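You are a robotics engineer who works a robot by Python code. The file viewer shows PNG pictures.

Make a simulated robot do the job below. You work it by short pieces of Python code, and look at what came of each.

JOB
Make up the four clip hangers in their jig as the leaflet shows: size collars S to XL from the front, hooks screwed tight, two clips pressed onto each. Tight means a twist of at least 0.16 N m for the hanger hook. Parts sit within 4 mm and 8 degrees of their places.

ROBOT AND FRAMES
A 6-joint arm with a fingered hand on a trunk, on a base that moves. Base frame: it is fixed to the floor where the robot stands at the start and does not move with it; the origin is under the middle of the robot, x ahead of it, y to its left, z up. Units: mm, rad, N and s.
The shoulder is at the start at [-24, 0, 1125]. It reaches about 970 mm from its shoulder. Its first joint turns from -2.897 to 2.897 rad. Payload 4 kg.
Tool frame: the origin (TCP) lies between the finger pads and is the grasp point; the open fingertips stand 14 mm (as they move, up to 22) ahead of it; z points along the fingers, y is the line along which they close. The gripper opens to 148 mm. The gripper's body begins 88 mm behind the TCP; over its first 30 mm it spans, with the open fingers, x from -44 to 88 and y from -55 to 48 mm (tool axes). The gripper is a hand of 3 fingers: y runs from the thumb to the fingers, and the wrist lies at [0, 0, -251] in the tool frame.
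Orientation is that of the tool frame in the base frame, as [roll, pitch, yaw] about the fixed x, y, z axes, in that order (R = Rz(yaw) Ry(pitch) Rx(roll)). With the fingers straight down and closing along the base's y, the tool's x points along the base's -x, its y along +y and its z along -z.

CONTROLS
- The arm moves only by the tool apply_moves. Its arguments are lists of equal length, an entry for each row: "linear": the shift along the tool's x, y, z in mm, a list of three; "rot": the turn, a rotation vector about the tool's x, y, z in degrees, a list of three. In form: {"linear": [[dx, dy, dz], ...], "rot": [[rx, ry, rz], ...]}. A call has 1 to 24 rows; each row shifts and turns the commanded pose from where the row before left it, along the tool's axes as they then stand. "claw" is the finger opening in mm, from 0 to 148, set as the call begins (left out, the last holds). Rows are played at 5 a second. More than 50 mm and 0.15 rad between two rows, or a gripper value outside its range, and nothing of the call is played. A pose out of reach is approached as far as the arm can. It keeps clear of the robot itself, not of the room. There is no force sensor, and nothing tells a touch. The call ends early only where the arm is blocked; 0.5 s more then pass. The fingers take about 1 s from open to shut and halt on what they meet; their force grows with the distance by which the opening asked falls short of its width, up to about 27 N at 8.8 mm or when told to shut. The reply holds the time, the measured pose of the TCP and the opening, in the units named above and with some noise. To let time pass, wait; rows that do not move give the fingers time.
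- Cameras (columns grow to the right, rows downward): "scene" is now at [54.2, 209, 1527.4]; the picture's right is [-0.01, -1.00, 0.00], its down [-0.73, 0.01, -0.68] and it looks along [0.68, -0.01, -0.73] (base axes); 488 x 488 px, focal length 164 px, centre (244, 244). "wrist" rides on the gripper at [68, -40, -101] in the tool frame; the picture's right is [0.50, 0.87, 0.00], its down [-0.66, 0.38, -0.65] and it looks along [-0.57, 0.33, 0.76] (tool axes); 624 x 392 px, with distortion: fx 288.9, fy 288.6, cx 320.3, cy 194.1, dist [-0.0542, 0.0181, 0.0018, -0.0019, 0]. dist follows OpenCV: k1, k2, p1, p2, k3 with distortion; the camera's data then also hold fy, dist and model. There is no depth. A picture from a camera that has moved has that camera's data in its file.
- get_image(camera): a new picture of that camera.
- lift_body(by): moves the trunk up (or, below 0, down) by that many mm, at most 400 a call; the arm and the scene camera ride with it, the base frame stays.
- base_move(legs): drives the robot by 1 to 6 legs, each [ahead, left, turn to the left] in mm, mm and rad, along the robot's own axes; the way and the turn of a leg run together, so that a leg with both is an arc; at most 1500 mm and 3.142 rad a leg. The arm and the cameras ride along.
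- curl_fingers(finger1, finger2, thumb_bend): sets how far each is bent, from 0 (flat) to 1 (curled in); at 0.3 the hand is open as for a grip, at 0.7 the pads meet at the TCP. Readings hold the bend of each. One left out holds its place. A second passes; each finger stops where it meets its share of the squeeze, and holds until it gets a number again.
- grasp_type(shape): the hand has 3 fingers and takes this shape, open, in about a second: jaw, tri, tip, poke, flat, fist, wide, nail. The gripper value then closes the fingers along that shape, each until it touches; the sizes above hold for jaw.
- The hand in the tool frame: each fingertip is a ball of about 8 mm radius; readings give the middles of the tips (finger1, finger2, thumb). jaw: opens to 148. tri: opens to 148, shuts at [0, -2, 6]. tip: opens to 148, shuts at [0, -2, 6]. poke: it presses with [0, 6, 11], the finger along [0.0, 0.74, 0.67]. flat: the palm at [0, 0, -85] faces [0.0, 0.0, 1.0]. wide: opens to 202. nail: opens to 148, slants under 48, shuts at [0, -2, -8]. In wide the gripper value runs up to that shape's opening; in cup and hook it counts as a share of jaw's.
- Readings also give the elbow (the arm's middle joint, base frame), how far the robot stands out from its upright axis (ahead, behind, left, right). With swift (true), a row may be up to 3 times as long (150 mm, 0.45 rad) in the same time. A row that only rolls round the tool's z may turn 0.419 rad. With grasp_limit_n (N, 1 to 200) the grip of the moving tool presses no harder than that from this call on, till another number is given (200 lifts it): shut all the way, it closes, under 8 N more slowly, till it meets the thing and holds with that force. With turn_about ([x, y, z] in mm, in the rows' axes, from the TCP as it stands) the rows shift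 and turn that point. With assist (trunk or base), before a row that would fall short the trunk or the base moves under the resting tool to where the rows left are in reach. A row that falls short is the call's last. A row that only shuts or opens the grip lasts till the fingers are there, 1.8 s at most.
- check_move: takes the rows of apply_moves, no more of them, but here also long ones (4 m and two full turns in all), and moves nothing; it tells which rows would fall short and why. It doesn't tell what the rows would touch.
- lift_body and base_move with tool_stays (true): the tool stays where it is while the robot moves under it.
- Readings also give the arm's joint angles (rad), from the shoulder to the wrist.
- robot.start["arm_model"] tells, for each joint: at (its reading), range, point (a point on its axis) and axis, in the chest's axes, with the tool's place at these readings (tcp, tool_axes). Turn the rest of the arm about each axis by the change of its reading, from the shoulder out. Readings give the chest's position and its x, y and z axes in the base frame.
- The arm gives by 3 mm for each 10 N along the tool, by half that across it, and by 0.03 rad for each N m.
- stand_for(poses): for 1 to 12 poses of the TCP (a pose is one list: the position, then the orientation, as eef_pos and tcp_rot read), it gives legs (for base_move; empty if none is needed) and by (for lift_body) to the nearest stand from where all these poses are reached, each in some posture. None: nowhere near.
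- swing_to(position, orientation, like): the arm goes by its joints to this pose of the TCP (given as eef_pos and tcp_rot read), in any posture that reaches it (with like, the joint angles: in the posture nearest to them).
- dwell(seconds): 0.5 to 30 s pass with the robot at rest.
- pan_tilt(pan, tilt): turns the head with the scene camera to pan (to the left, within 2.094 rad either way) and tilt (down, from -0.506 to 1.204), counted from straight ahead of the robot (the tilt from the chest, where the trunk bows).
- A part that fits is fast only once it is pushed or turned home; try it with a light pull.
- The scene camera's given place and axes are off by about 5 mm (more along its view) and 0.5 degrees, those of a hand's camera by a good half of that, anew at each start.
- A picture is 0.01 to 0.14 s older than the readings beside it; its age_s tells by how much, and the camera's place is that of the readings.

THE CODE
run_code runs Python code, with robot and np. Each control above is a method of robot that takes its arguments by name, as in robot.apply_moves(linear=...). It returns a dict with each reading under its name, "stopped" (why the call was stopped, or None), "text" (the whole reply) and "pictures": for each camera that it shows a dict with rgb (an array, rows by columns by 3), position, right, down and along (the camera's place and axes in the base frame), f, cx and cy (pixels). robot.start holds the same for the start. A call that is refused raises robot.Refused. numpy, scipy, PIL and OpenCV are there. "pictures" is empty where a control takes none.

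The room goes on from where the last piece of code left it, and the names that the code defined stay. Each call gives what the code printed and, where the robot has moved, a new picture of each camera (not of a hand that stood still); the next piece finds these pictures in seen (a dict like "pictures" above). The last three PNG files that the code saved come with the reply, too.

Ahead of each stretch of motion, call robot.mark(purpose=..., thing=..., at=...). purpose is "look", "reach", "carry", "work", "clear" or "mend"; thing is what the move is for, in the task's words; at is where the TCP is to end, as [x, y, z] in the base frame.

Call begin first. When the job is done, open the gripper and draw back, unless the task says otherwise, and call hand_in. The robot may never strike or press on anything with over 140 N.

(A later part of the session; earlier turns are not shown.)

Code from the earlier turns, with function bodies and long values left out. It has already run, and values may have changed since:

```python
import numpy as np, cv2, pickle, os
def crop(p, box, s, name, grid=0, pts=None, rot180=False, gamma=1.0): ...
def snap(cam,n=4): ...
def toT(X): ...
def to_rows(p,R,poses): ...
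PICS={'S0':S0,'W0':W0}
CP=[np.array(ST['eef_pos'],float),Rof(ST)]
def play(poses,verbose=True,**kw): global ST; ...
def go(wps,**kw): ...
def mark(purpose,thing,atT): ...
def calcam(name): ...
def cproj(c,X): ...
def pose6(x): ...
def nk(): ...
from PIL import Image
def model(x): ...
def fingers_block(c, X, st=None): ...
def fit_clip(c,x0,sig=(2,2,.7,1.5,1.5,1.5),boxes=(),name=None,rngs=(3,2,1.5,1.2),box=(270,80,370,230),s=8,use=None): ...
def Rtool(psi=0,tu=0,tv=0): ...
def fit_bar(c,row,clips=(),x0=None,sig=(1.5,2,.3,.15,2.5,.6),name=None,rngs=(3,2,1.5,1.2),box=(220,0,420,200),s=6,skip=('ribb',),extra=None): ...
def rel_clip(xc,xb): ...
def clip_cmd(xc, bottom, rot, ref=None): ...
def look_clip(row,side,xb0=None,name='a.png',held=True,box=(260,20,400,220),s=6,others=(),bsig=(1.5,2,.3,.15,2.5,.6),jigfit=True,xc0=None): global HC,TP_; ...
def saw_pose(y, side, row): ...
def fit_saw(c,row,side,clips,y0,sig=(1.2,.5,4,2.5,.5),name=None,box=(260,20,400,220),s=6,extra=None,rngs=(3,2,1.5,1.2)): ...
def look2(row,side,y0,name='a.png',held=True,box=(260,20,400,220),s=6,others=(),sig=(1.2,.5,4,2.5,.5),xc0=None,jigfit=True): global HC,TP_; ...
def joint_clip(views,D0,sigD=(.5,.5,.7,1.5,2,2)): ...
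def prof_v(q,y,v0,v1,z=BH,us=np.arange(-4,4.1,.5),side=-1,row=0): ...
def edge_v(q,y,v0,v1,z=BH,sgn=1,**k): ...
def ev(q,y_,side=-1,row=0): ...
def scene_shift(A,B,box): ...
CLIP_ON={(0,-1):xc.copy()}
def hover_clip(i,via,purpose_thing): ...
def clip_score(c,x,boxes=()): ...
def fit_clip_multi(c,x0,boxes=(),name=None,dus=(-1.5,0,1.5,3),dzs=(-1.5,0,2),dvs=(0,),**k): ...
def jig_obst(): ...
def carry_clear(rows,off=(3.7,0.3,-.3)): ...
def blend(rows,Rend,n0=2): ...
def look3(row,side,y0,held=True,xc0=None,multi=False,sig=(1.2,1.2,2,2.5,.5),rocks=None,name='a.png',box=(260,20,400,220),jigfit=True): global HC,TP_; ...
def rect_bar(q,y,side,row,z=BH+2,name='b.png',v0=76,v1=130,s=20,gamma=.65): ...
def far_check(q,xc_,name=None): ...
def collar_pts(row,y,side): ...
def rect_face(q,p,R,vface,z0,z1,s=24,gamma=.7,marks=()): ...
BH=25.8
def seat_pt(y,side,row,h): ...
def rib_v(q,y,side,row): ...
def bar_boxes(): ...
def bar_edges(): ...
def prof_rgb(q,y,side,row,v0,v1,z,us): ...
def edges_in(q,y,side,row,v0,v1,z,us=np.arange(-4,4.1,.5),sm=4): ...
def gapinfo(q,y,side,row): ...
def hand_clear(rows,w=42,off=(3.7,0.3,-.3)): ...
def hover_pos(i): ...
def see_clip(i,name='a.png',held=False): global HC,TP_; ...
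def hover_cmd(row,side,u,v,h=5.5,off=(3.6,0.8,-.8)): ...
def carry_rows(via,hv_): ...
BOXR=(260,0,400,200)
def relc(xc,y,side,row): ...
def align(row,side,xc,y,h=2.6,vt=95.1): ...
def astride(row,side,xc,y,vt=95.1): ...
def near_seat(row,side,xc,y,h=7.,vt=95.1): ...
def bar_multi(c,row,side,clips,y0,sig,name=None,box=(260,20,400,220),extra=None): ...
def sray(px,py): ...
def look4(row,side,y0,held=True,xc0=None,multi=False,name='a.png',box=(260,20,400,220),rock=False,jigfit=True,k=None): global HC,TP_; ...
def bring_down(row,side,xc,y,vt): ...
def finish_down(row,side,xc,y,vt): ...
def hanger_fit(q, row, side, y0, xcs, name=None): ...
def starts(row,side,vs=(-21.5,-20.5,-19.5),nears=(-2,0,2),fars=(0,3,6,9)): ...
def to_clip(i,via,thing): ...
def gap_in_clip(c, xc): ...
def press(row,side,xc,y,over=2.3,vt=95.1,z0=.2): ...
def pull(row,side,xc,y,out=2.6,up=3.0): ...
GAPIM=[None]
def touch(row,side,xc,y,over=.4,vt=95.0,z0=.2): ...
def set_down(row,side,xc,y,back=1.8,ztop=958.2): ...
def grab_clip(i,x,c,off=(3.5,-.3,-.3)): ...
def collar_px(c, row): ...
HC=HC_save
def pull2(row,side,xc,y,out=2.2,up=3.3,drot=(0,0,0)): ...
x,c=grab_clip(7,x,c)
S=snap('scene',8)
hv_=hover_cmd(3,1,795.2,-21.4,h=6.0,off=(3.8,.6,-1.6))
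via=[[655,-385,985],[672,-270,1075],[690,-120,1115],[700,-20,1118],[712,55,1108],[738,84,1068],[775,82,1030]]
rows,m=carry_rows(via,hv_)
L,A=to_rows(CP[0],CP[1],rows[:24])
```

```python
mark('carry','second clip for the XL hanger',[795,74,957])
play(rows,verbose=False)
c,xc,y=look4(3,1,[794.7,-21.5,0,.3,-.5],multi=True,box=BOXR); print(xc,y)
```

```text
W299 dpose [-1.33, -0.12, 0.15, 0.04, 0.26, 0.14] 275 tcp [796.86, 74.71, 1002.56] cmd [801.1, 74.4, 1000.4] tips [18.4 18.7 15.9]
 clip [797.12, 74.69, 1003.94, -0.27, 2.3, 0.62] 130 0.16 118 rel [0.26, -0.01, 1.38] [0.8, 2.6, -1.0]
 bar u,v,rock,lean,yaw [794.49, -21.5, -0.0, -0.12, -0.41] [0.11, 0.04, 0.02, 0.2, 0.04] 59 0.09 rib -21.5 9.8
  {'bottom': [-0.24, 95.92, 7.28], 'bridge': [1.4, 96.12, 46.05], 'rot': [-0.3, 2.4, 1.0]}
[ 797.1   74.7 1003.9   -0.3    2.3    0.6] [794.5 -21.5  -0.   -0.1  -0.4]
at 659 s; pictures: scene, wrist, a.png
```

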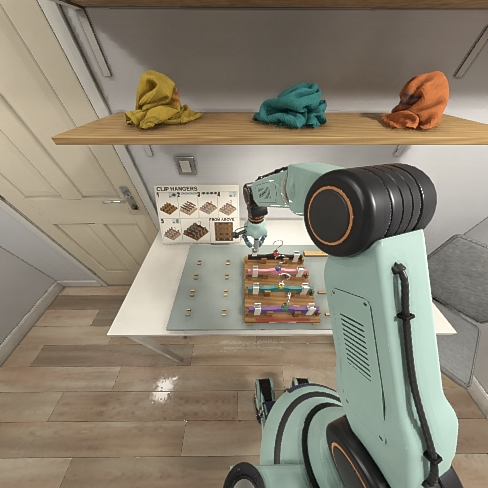

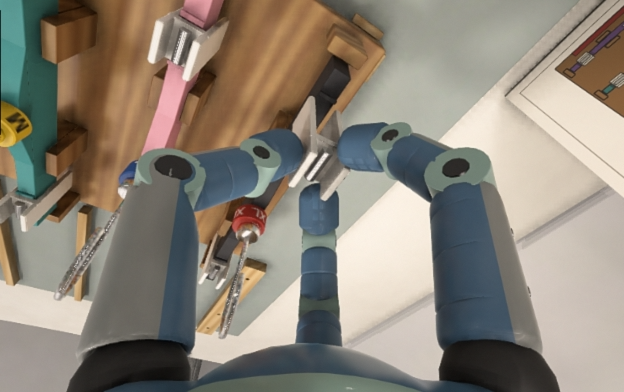

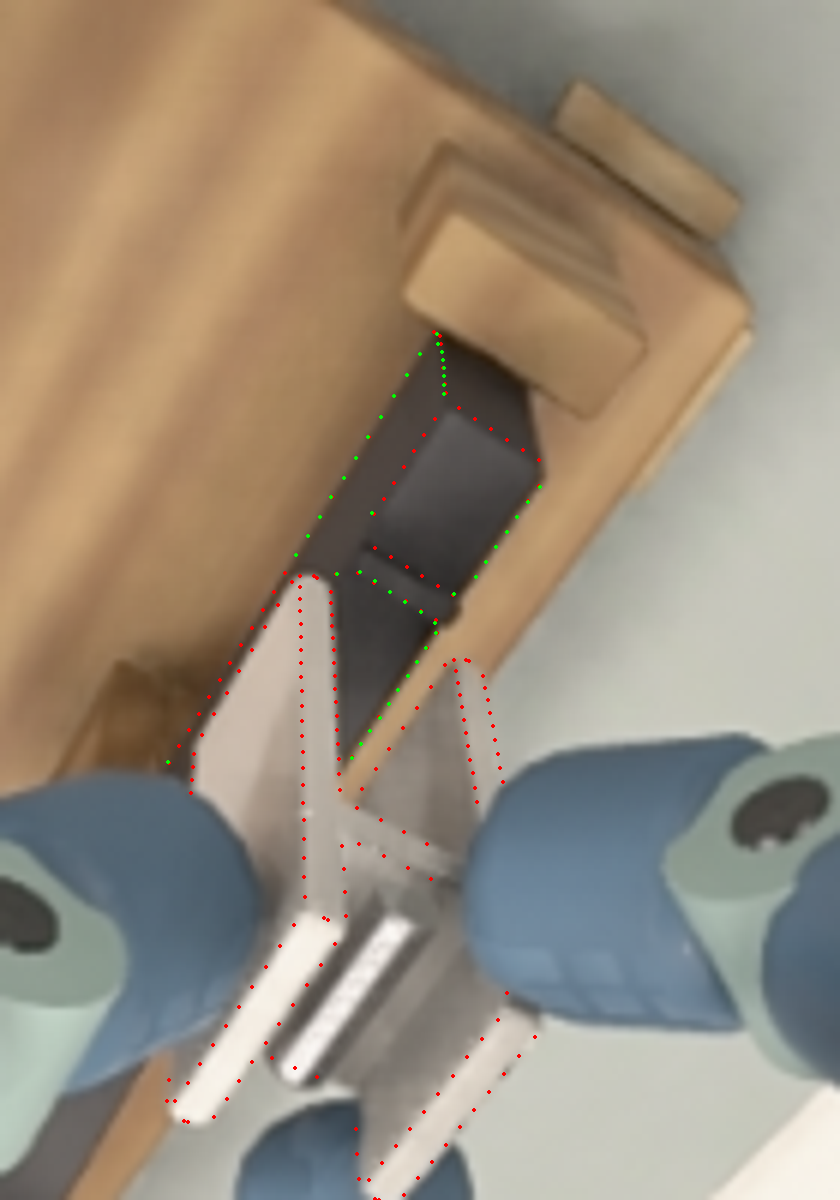

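```python
def align2(row,side,xc,y,h=3.0,vt=94.8,roll=-1.0):
    p,R=pose6(saw_pose(y,side,row)); tgt=clip_cmd(xc,p+R@[0.,side*vt+38.8*np.radians(roll),BH+h],[roll,0,y[4]+.1]); play([tgt],verbose=False)
    return look4(row,side,y,box=BOXR)
c,xc,y=align2(3,1,xc,y); print(xc,y)
```

```text
W300 dpose [-2.3, 0.58, -0.17, 0.11, 0.22, 0.15] 298 tcp [795.22, 73.33, 998.54] cmd [799.1, 73.3, 996.1] tips [18.4 19.  15.9]
 clip [795.43, 73.27, 999.81, -0.94, -0.03, 0.16] 126 0.14 114 rel [0.21, -0.06, 1.27] [0.9, 2.4, -0.9]
 bar u,v,rock,lean,yaw [794.44, -21.73, -0.01, -0.07, -0.45] [0.09, 0.04, 0.02, 0.18, 0.04] 75 0.09 rib -21.7 11.9
  {'bottom': [0.31, 94.09, 3.1], 'bridge': [0.33, 94.73, 41.9], 'rot': [-0.9, 0.0, 0.6]}
[795.4  73.3 999.8  -0.9  -0.    0.2] [794.4 -21.7  -0.   -0.1  -0.5]
at 660 s; pictures: scene, wrist, a.png
```

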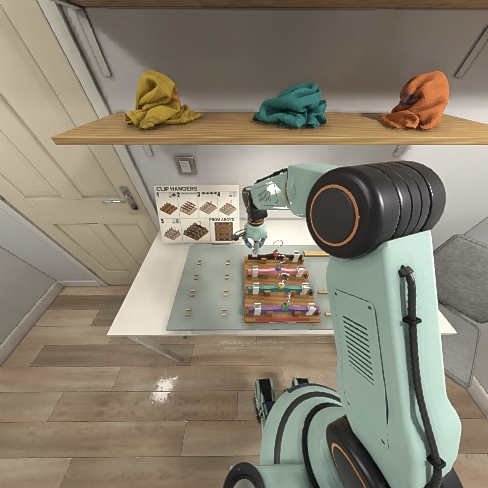

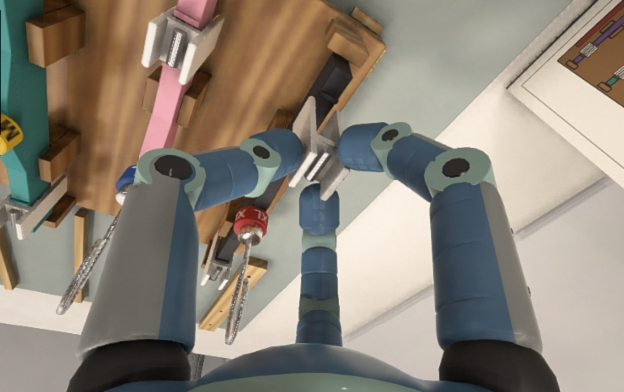

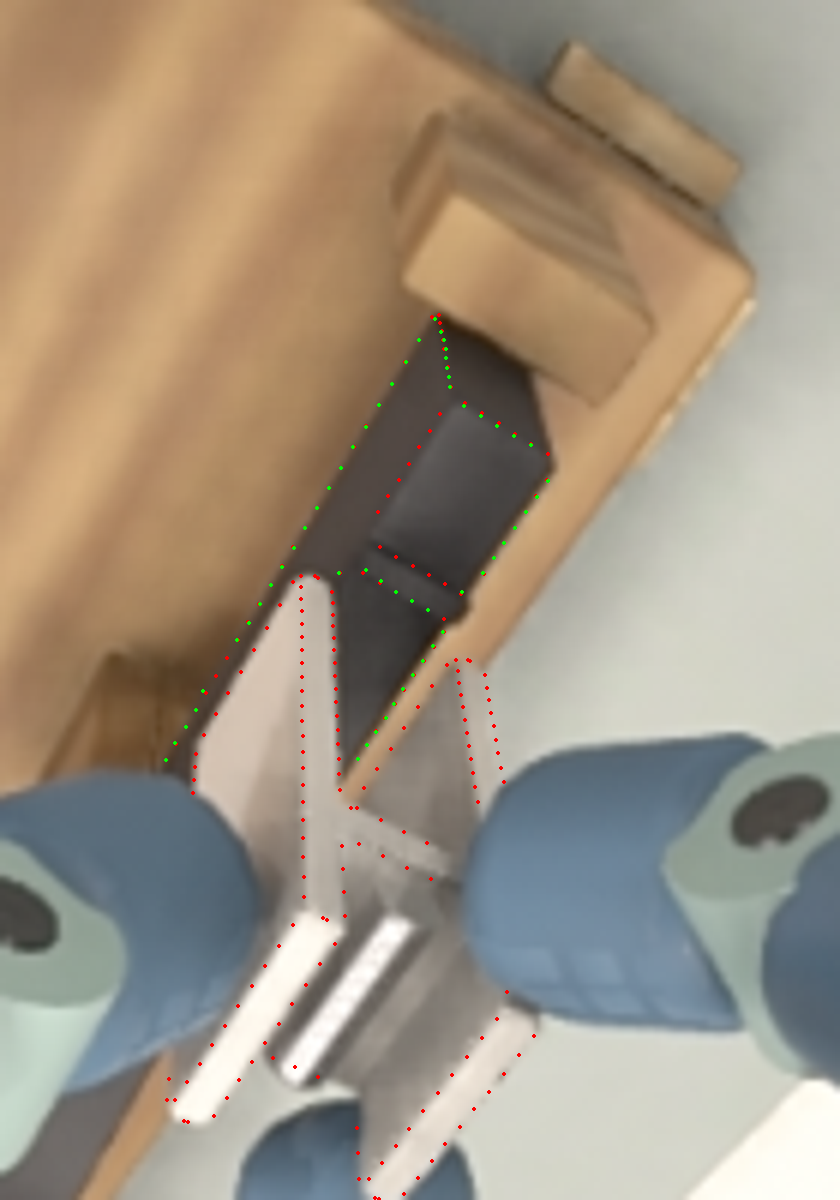

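```python
mark('work','press the clip onto the XL hanger',[xc[0],xc[1],954])
c,xc,y2=astride(3,1,xc,y,vt=94.2)
if abs(y2[1]-y[1])>.7 or c['score']<80: print('STOP: bar moved?')
else:
    c,xc,y3=near_seat(3,1,xc,y2,h=8.,vt=94.9); print(xc,y3)
```

```text
W301 dpose [-1.6, -0.32, -0.21, 0.02, 0.23, 0.06] 276 tcp [795.49, 73.69, 988.73] cmd [798.9, 73.4, 987.5] tips [19.6 19.  15.9]
 clip [795.85, 73.78, 990.07, -0.91, 0.17, 0.5] 116 0.14 102 rel [0.36, 0.09, 1.34] [1.1, 2.5, -0.6]
 bar u,v,rock,lean,yaw [794.6, -21.61, -0.03, -0.56, -0.58] [0.11, 0.04, 0.02, 0.2, 0.04] 65 0.13 rib -21.53 8.7
  {'bottom': [0.33, 94.52, -6.7], 'bridge': [0.81, 95.16, 32.09], 'rot': [-0.9, 0.7, 1.1]}
v change 0.12
W302 dpose [-2.09, 0.36, 0.22, -0.03, 0.29, 0.18] 251 tcp [795.17, 73.5, 964.33] cmd [798.2, 73.1, 963.4] tips [19.6 19.  16.9]
 clip [795.3, 73.78, 965.82, -0.95, -0.33, 0.71] 107 0.15 96 rel [0.12, 0.28, 1.49] [1.1, 2.0, -0.4]
 bar u,v,rock,lean,yaw [794.52, -21.67, -0.04, -0.45, -0.53] [0.12, 0.04, 0.02, 0.22, 0.05] 64 0.18 rib -21.61 10.8
  {'bottom': [0.19, 94.53, -30.99], 'bridge': [0.26, 95.2, 7.8], 'rot': [-1.0, 0.1, 1.2]}
v change -0.06
[795.3  73.8 965.8  -1.   -0.3   0.7] [794.5 -21.7  -0.   -0.4  -0.5]
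at 662 s; pictures: scene, wrist, a.png
```

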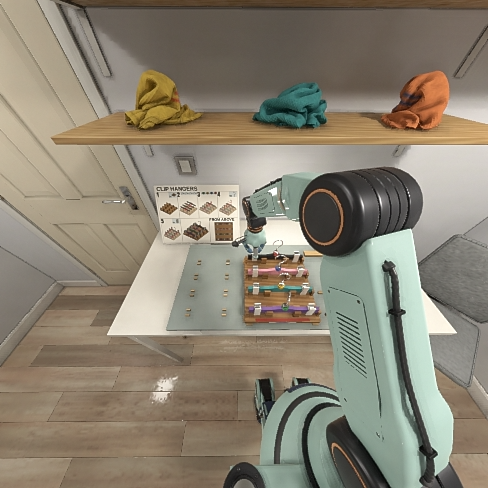

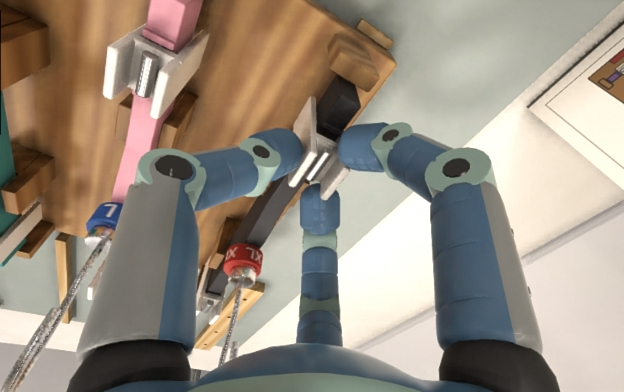

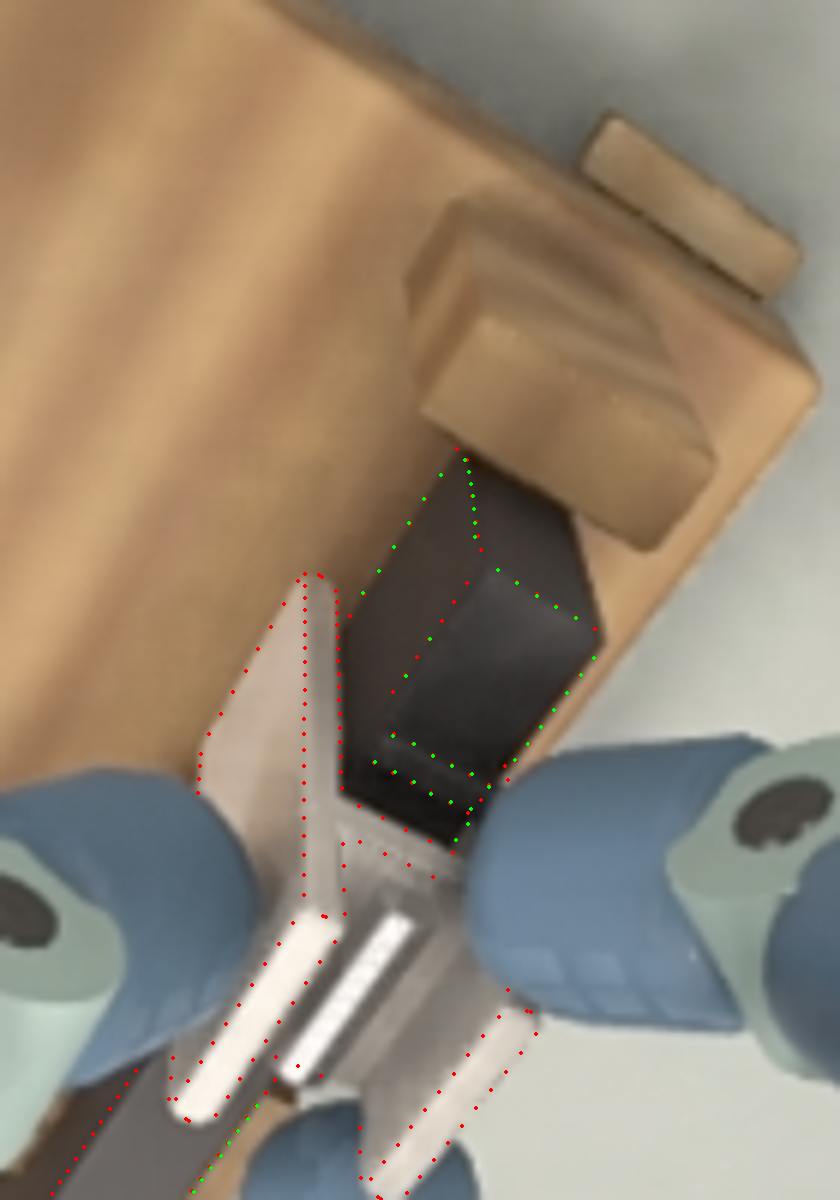

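```python
c,xc,y4=press(3,1,xc,y3,over=2.0,vt=94.85,z0=.3); print(xc,y4); Image.fromarray(GAPIM[0]).save('c.png')
```

```text
W303 dpose [-1.65, 0.26, -0.52, 0.02, 0.17, 0.19] 263 tcp [793.95, 73.27, 956.74] cmd [798.0, 72.8, 953.9] tips [19.6 19.  15.8]
 clip [794.27, 73.44, 958.71, -0.52, 0.39, 0.66] 101 0.14 93 rel [0.32, 0.17, 1.98] [1.4, 2.8, -0.4]
 bar u,v,rock,lean,yaw [793.82, -22.86, 2.1, 1.18, -0.32] [0.23, 0.32, 0.4, 0.21, 0.16] 68 0.21 rib -22.97 16.5
  {'bottom': [-0.25, 96.22, -36.75], 'bridge': [-0.78, 95.15, 2.03], 'rot': [1.6, -0.8, 1.0]}
gap [(9.9, -26), (11.7, -88), (13.0, 21), (15.7, -15), (31.1, -19)]
[794.3  73.4 958.7  -0.5   0.4   0.7] [793.8 -22.9   2.1   1.2  -0.3]
at 663 s; pictures: scene, wrist, a.png, c.png
```

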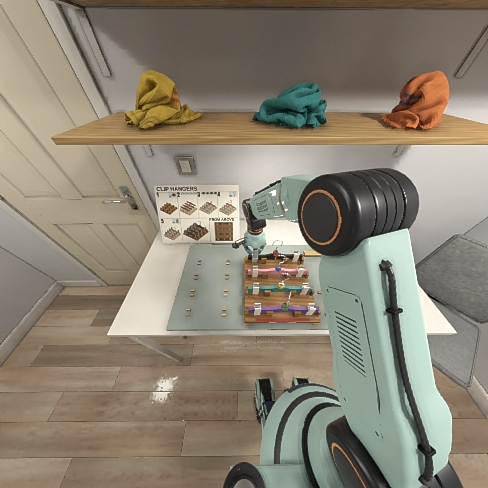

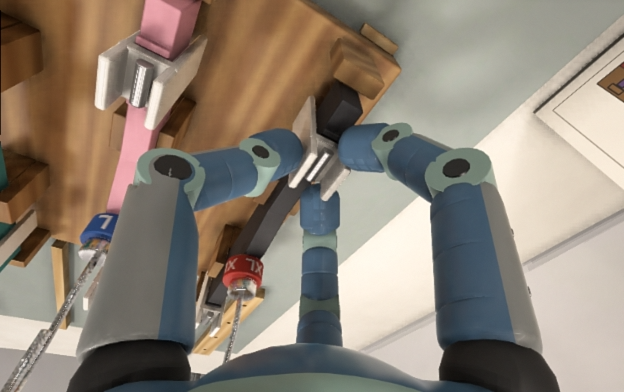

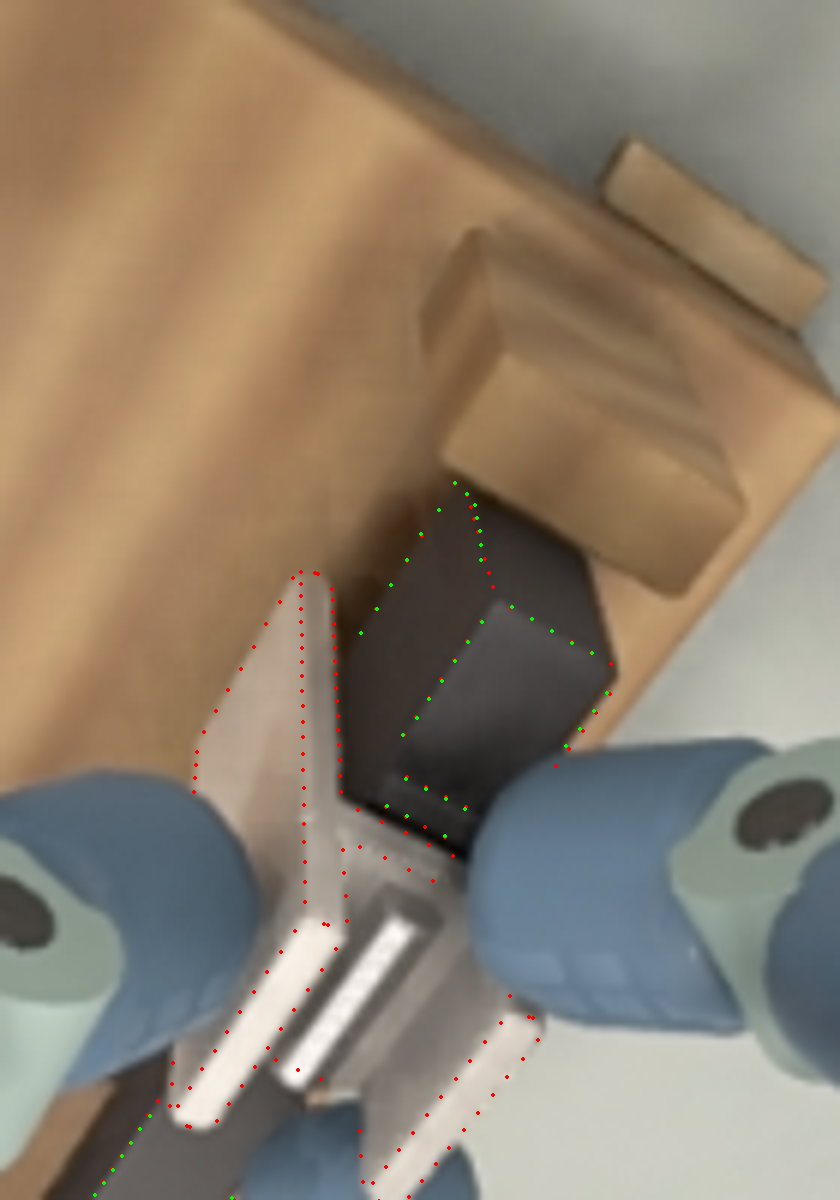

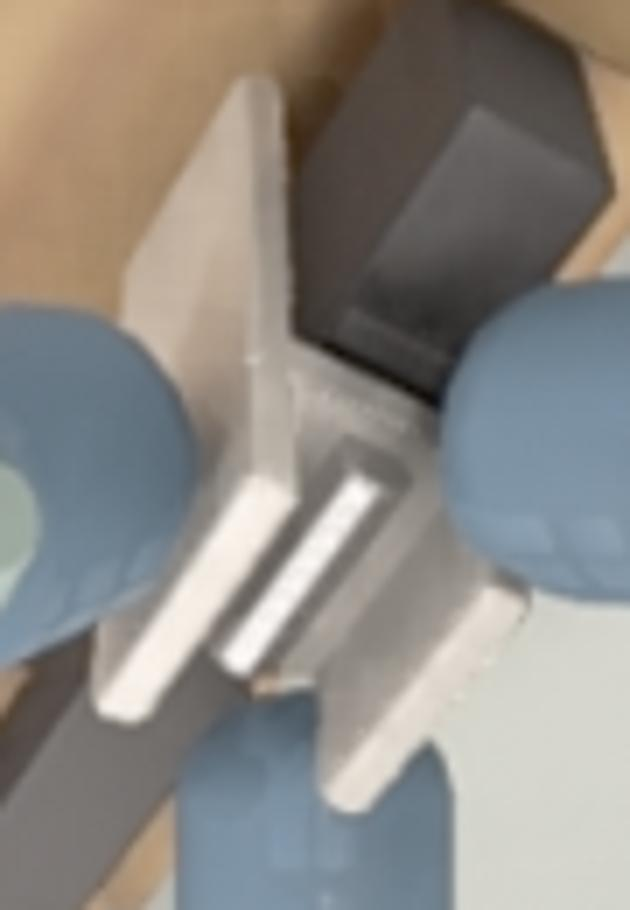

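```python
for q in ['W301','W302','W303']:
    print(q,collar_px(calcam(q),3),far_check(q,CLIP_ON[(3,-1)],name='d.png' if q=='W303' else None))
for q in ['W276','W277','W278','W279']:
    print(q,collar_px(calcam(q),2))
cc=calcam('W303'); 
print(cproj(cc,np.array([[794.4,-21.6,956],[794.4,-21.6+1.4,956+2.1]])))
A=np.asarray(PICS['W302']['rgb']);B=np.asarray(PICS['W303']['rgb'])
Image.fromarray(np.hstack([A[170:370,170:330],B[170:370,170:330]]).astype('uint8')).resize((1600,1000),Image.BICUBIC).save('c.png')
```

```text
W301 ([-2.8, -3.1], 491) ([793.98, -117.23, 958.04, 0.83, 2.05, -0.68], 20)
W302 ([-4.2, -2.4], 543) ([793.24, -117.23, 962.71, 0.98, 0.62, -0.7], 10)
W303 ([-4.6, -0.9], 537) ([794.61, -117.23, 961.06, 0.94, 1.07, -0.71], 15)
W276 ([1.9, -1.8], 646)
W277 ([1.7, -1.9], 692)
W278 ([2.6, -1.6], 689)
W279 ([2.3, -1.6], 679)
[[244.2 272.5]
 [244.4 274.4]]
at 663 s; pictures: d.png, c.png
```

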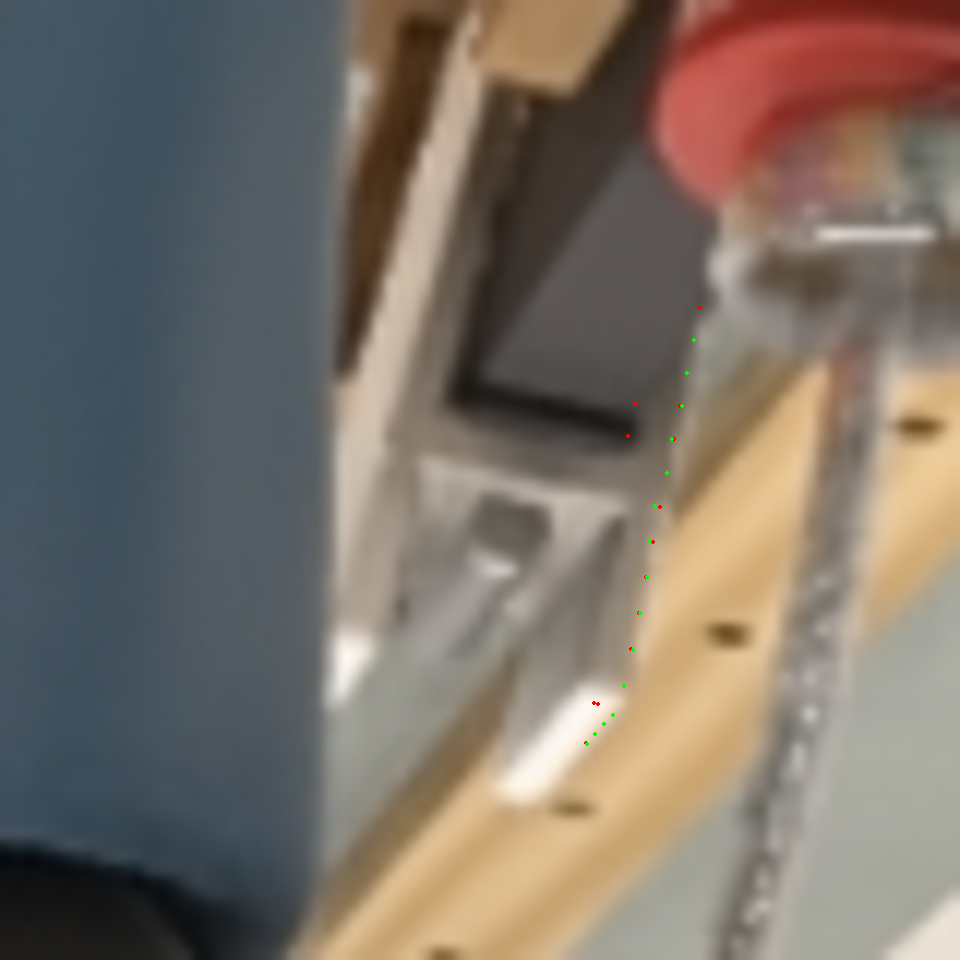

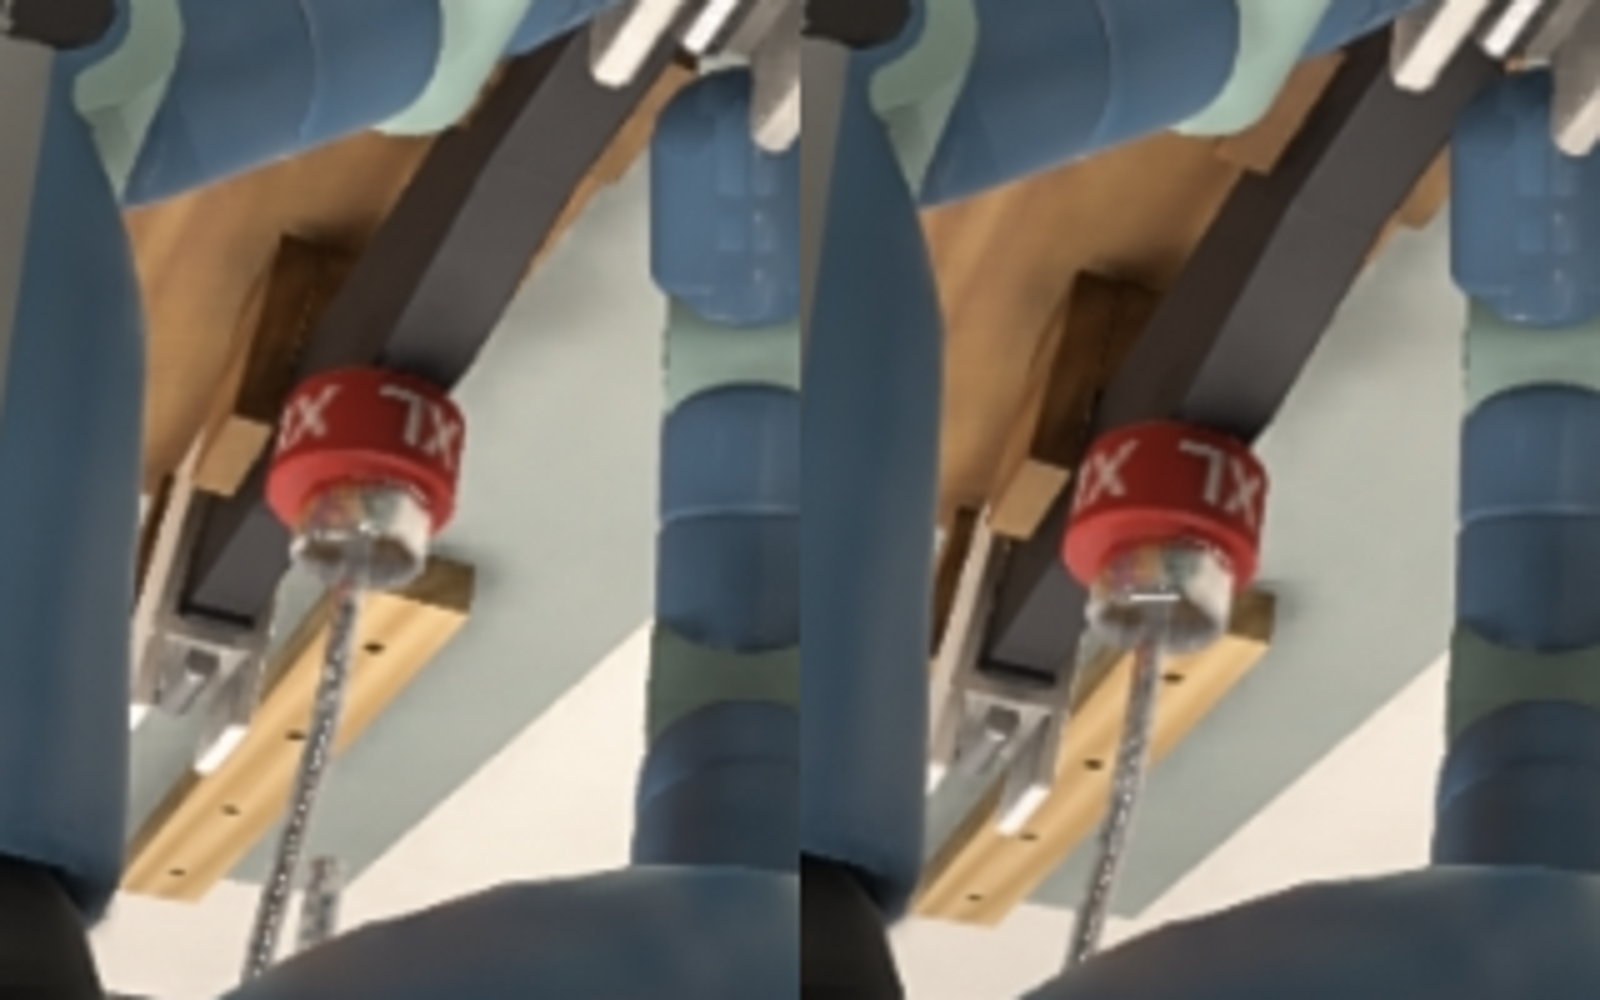

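```python
p0=toT(CP[0])
go([(p0+[.5,-.3,-2.0],None,15,1)],verbose=False)
c,xc,y4=look4(3,1,np.array([794.4,-21.7,2.,.3,-.4]),box=BOXR,rock=True,multi=True); print('gap',gap_in_clip(c,xc),collar_px(c,3)); crop(c,(275,85,365,215),7,'tmp.jpg',gamma=.6)
im=np.array(Image.open('tmp.jpg')); Image.fromarray(np.hstack([GAPIM[0],im])).save('c.png'); GAPIM[0]=im
```

```text
W304 dpose [-1.17, 0.28, -0.4, -0.01, 0.19, 0.13] 250 tcp [794.66, 73.33, 955.13] cmd [798.5, 72.5, 951.9] tips [19.6 19.  16.5]
 clip [795.1, 73.25, 956.91, -0.27, 0.99, 0.44] 99 0.14 90 rel [0.44, -0.08, 1.78] [1.7, 3.3, -0.6]
 bar u,v,rock,lean,yaw [794.25, -22.4, 1.75, 1.65, 0.08] [0.25, 0.36, 0.44, 0.21, 0.18] 64 0.2 rib -22.0 7.6
  {'bottom': [0.38, 95.79, -38.74], 'bridge': [-0.07, 94.79, 0.04], 'rot': [1.5, -0.7, 0.4]}
gap [(10.0, -46), (11.9, -65), (15.3, -15), (30.8, -18)] ([-4.0, -0.1], 588)
at 664 s; pictures: scene, wrist, a.png, c.png
```

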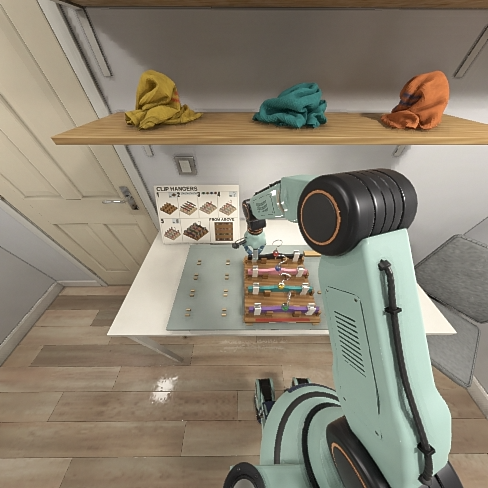

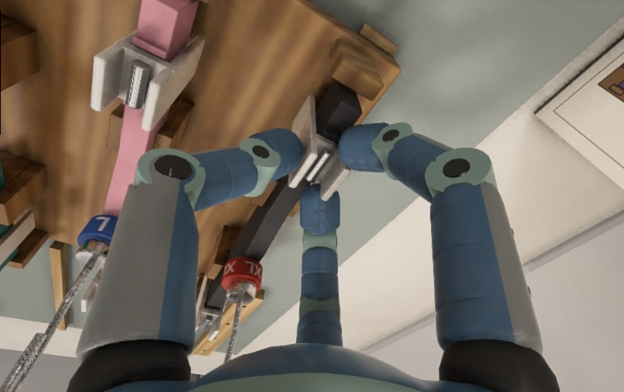

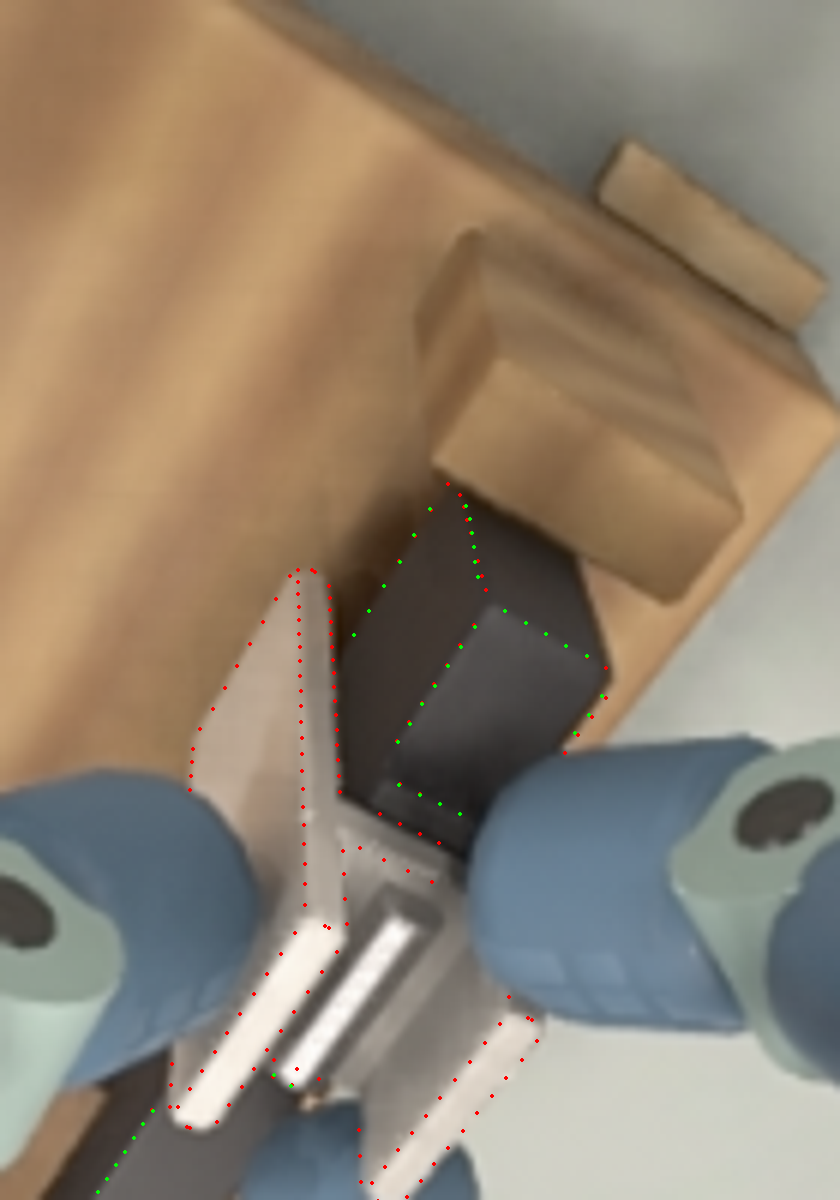

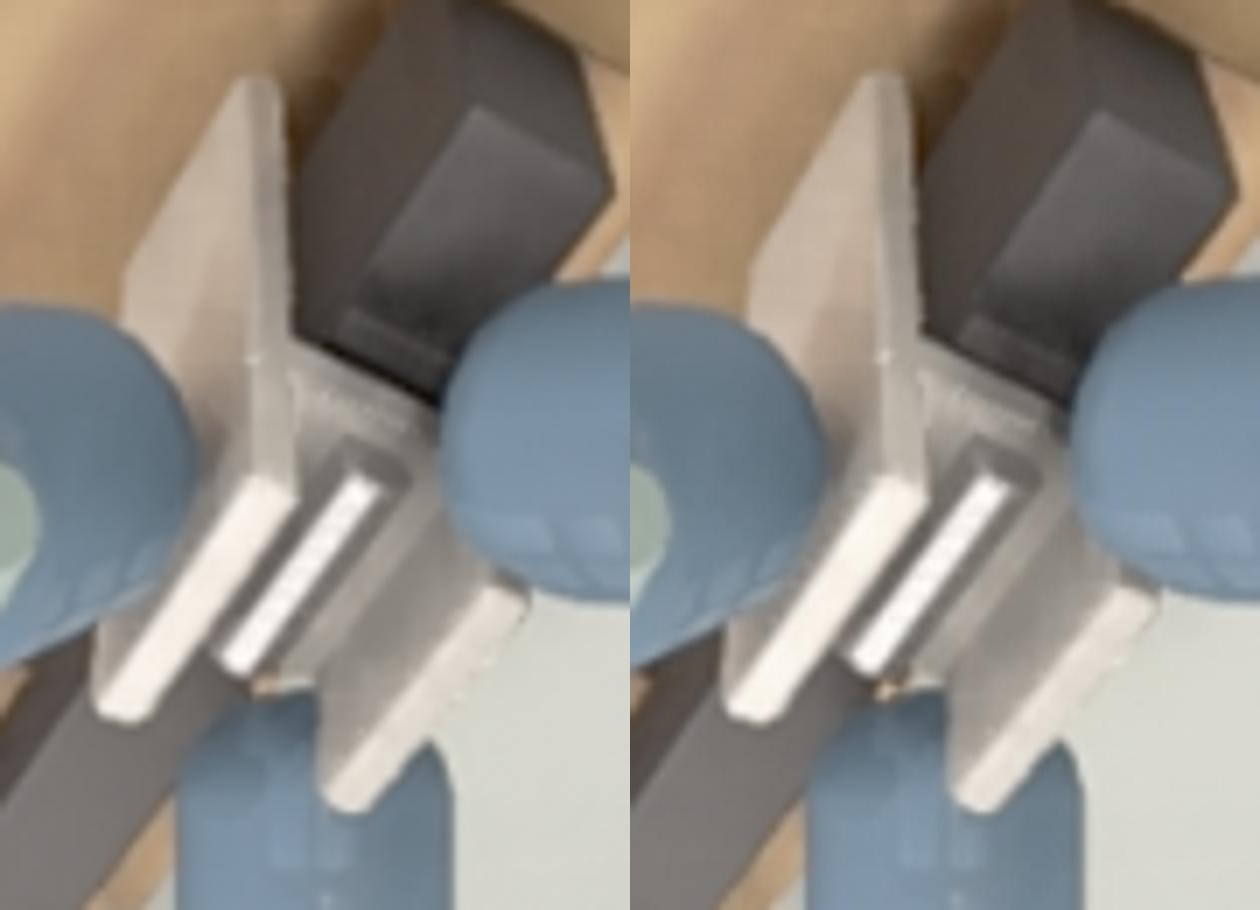

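```python
mark('work','light pull on the second clip of the XL hanger',[xc[0],xc[1]+1.5,961])
c,xc,y5=pull2(3,1,xc,y4,out=1.8,up=3.8,drot=(.3,0,0)); print(xc,y5,collar_px(c,3))
```

```text
W305 dpose [-1.88, 0.02, 0.46, -0.05, 0.27, 0.18] 237 tcp [794.78, 74.08, 959.34] cmd [798.5, 74.3, 957.8] tips [19.6 19.  16.5]
 clip [794.96, 73.69, 960.69, 1.66, -0.16, -0.19] 107 0.16 98 rel [0.18, -0.39, 1.35] [3.6, 2.2, -1.3]
 bar u,v,rock,lean,yaw [794.62, -20.58, -0.7, 1.28, -0.11] [0.13, 0.34, 0.2, 0.22, 0.08] 63 0.14 rib -20.35 9.5
  {'bottom': [0.59, 95.76, -37.91], 'bridge': [-0.39, 95.11, 0.87], 'rot': [1.0, -1.4, -0.1]}
gap [(9.7, -51), (11.8, -61), (12.7, 13), (15.1, -19), (30.8, -20)]
[795.   73.7 960.7   1.7  -0.2  -0.2] [794.6 -20.6  -0.7   1.3  -0.1] ([-4.0, -0.9], 582)
at 664 s; pictures: scene, wrist, a.png, c.png
```

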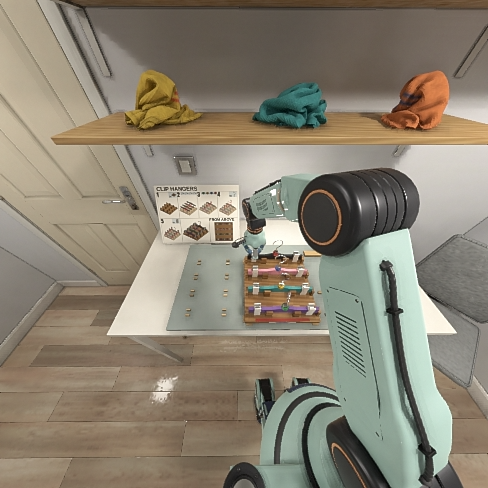

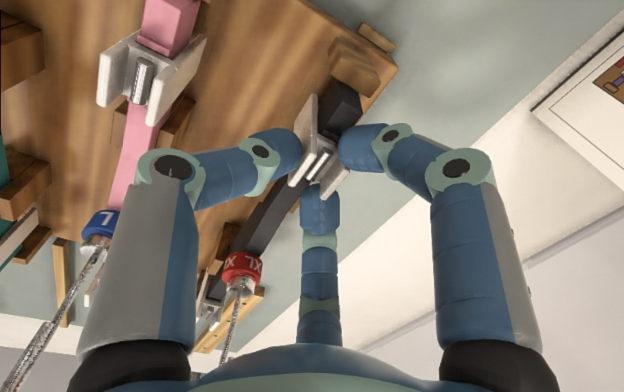

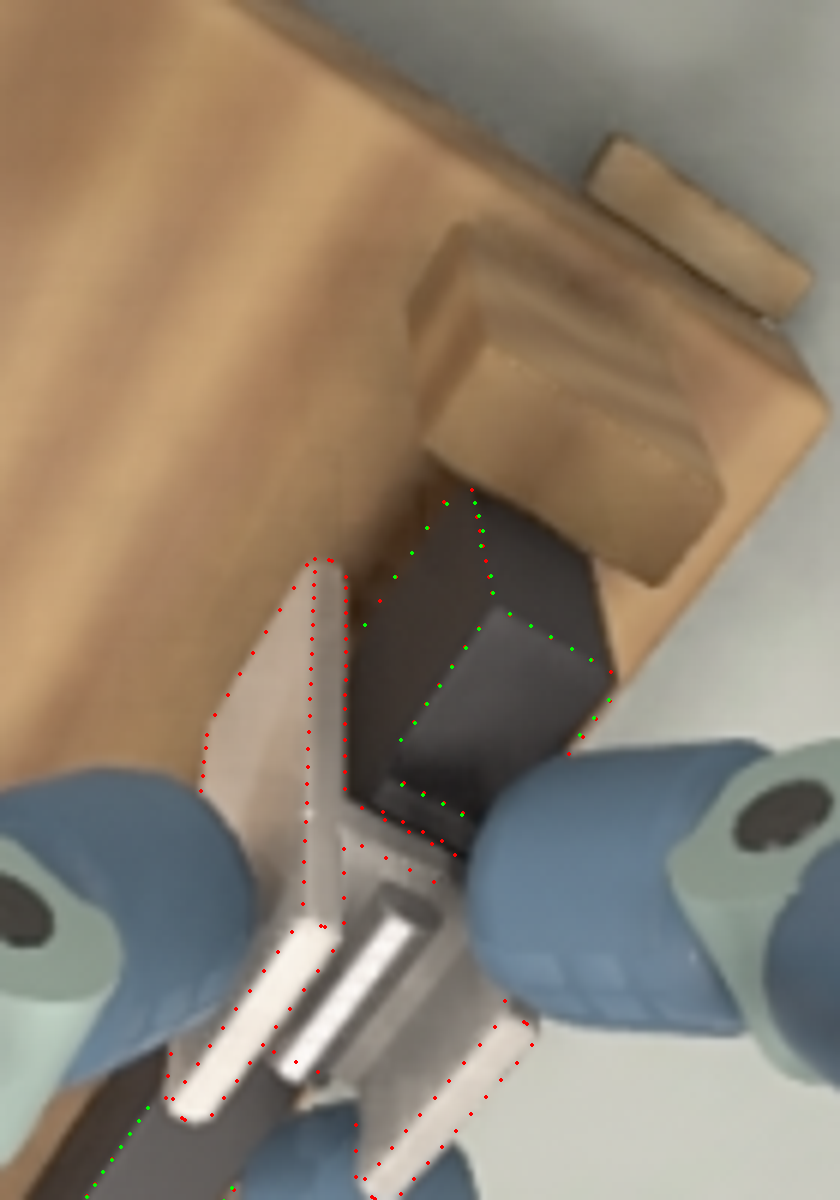

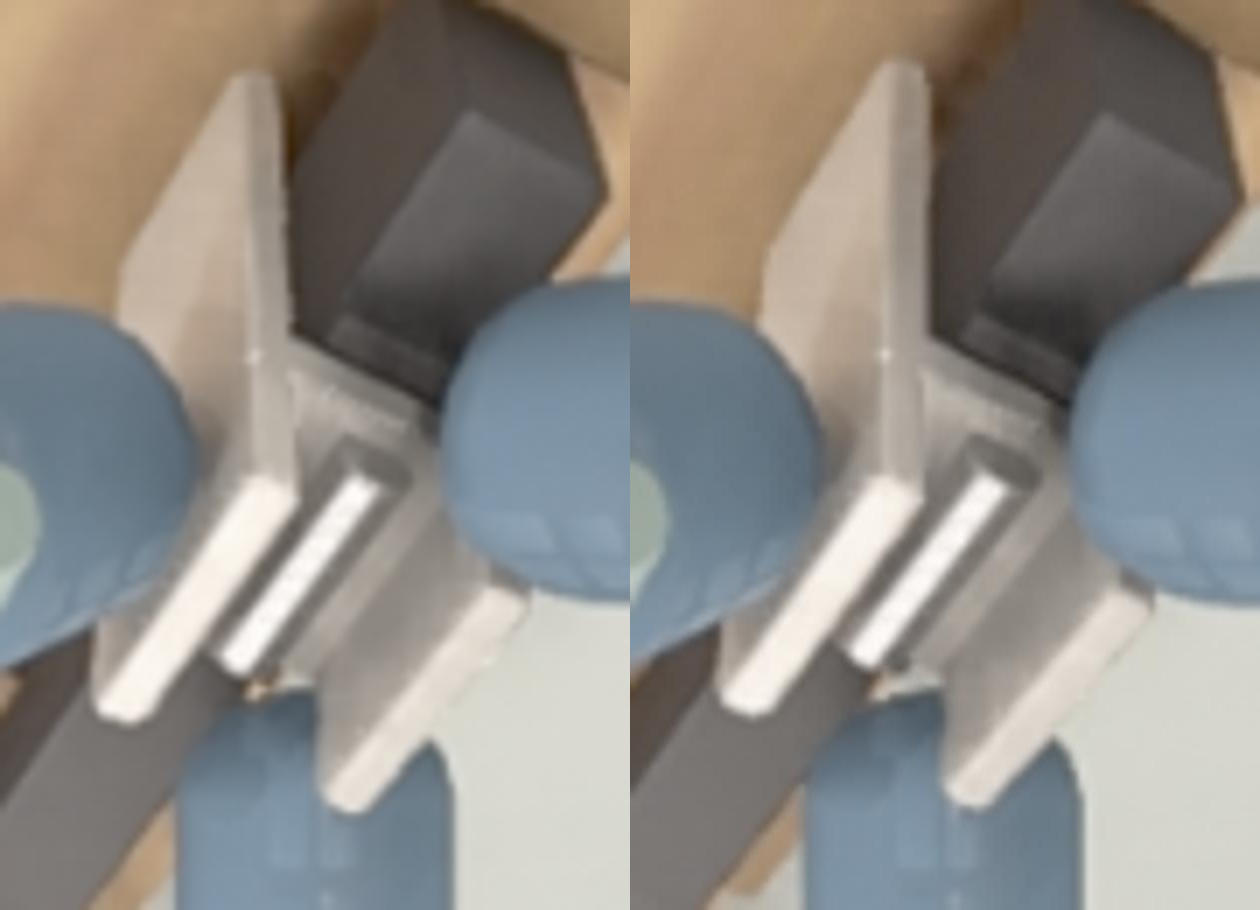

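```python
mark('clear','second clip of the XL hanger',[xc[0],xc[1]-1,957])
c,xc,y6=set_down(3,1,xc,y5,back=1.3,ztop=958.5); print(xc,y6,collar_px(c,3))
```

```text
W306 dpose [-2.12, 0.65, -0.08, 0.01, 0.22, 0.11] 282 tcp [794.93, 72.77, 958.31] cmd [798.5, 73.0, 955.0] tips [29.2 29.2 27.6]
 clip [795.99, 72.55, 958.0, 0.89, 0.63, -0.87] 130 0.21 114 rel [1.06, -0.22, -0.31] [3.6, 2.2, -1.3]
 bar u,v,rock,lean,yaw [794.86, -21.44, 0.01, 1.26, -0.22] [0.1, 0.05, 0.02, 0.21, 0.03] 90 0.24 rib -21.41 12.8
  {'bottom': [0.43, 94.87, -38.67], 'bridge': [0.0, 94.25, 0.12], 'rot': [0.9, -0.6, -0.6]}
gap [(10.0, -51), (11.8, -71), (12.7, 18), (15.1, -22), (30.8, -20)]
[796.   72.5 958.    0.9   0.6  -0.9] [794.9 -21.4   0.    1.3  -0.2] ([-3.5, -1.5], 548)
at 666 s; pictures: scene, wrist, a.png, b.png
```

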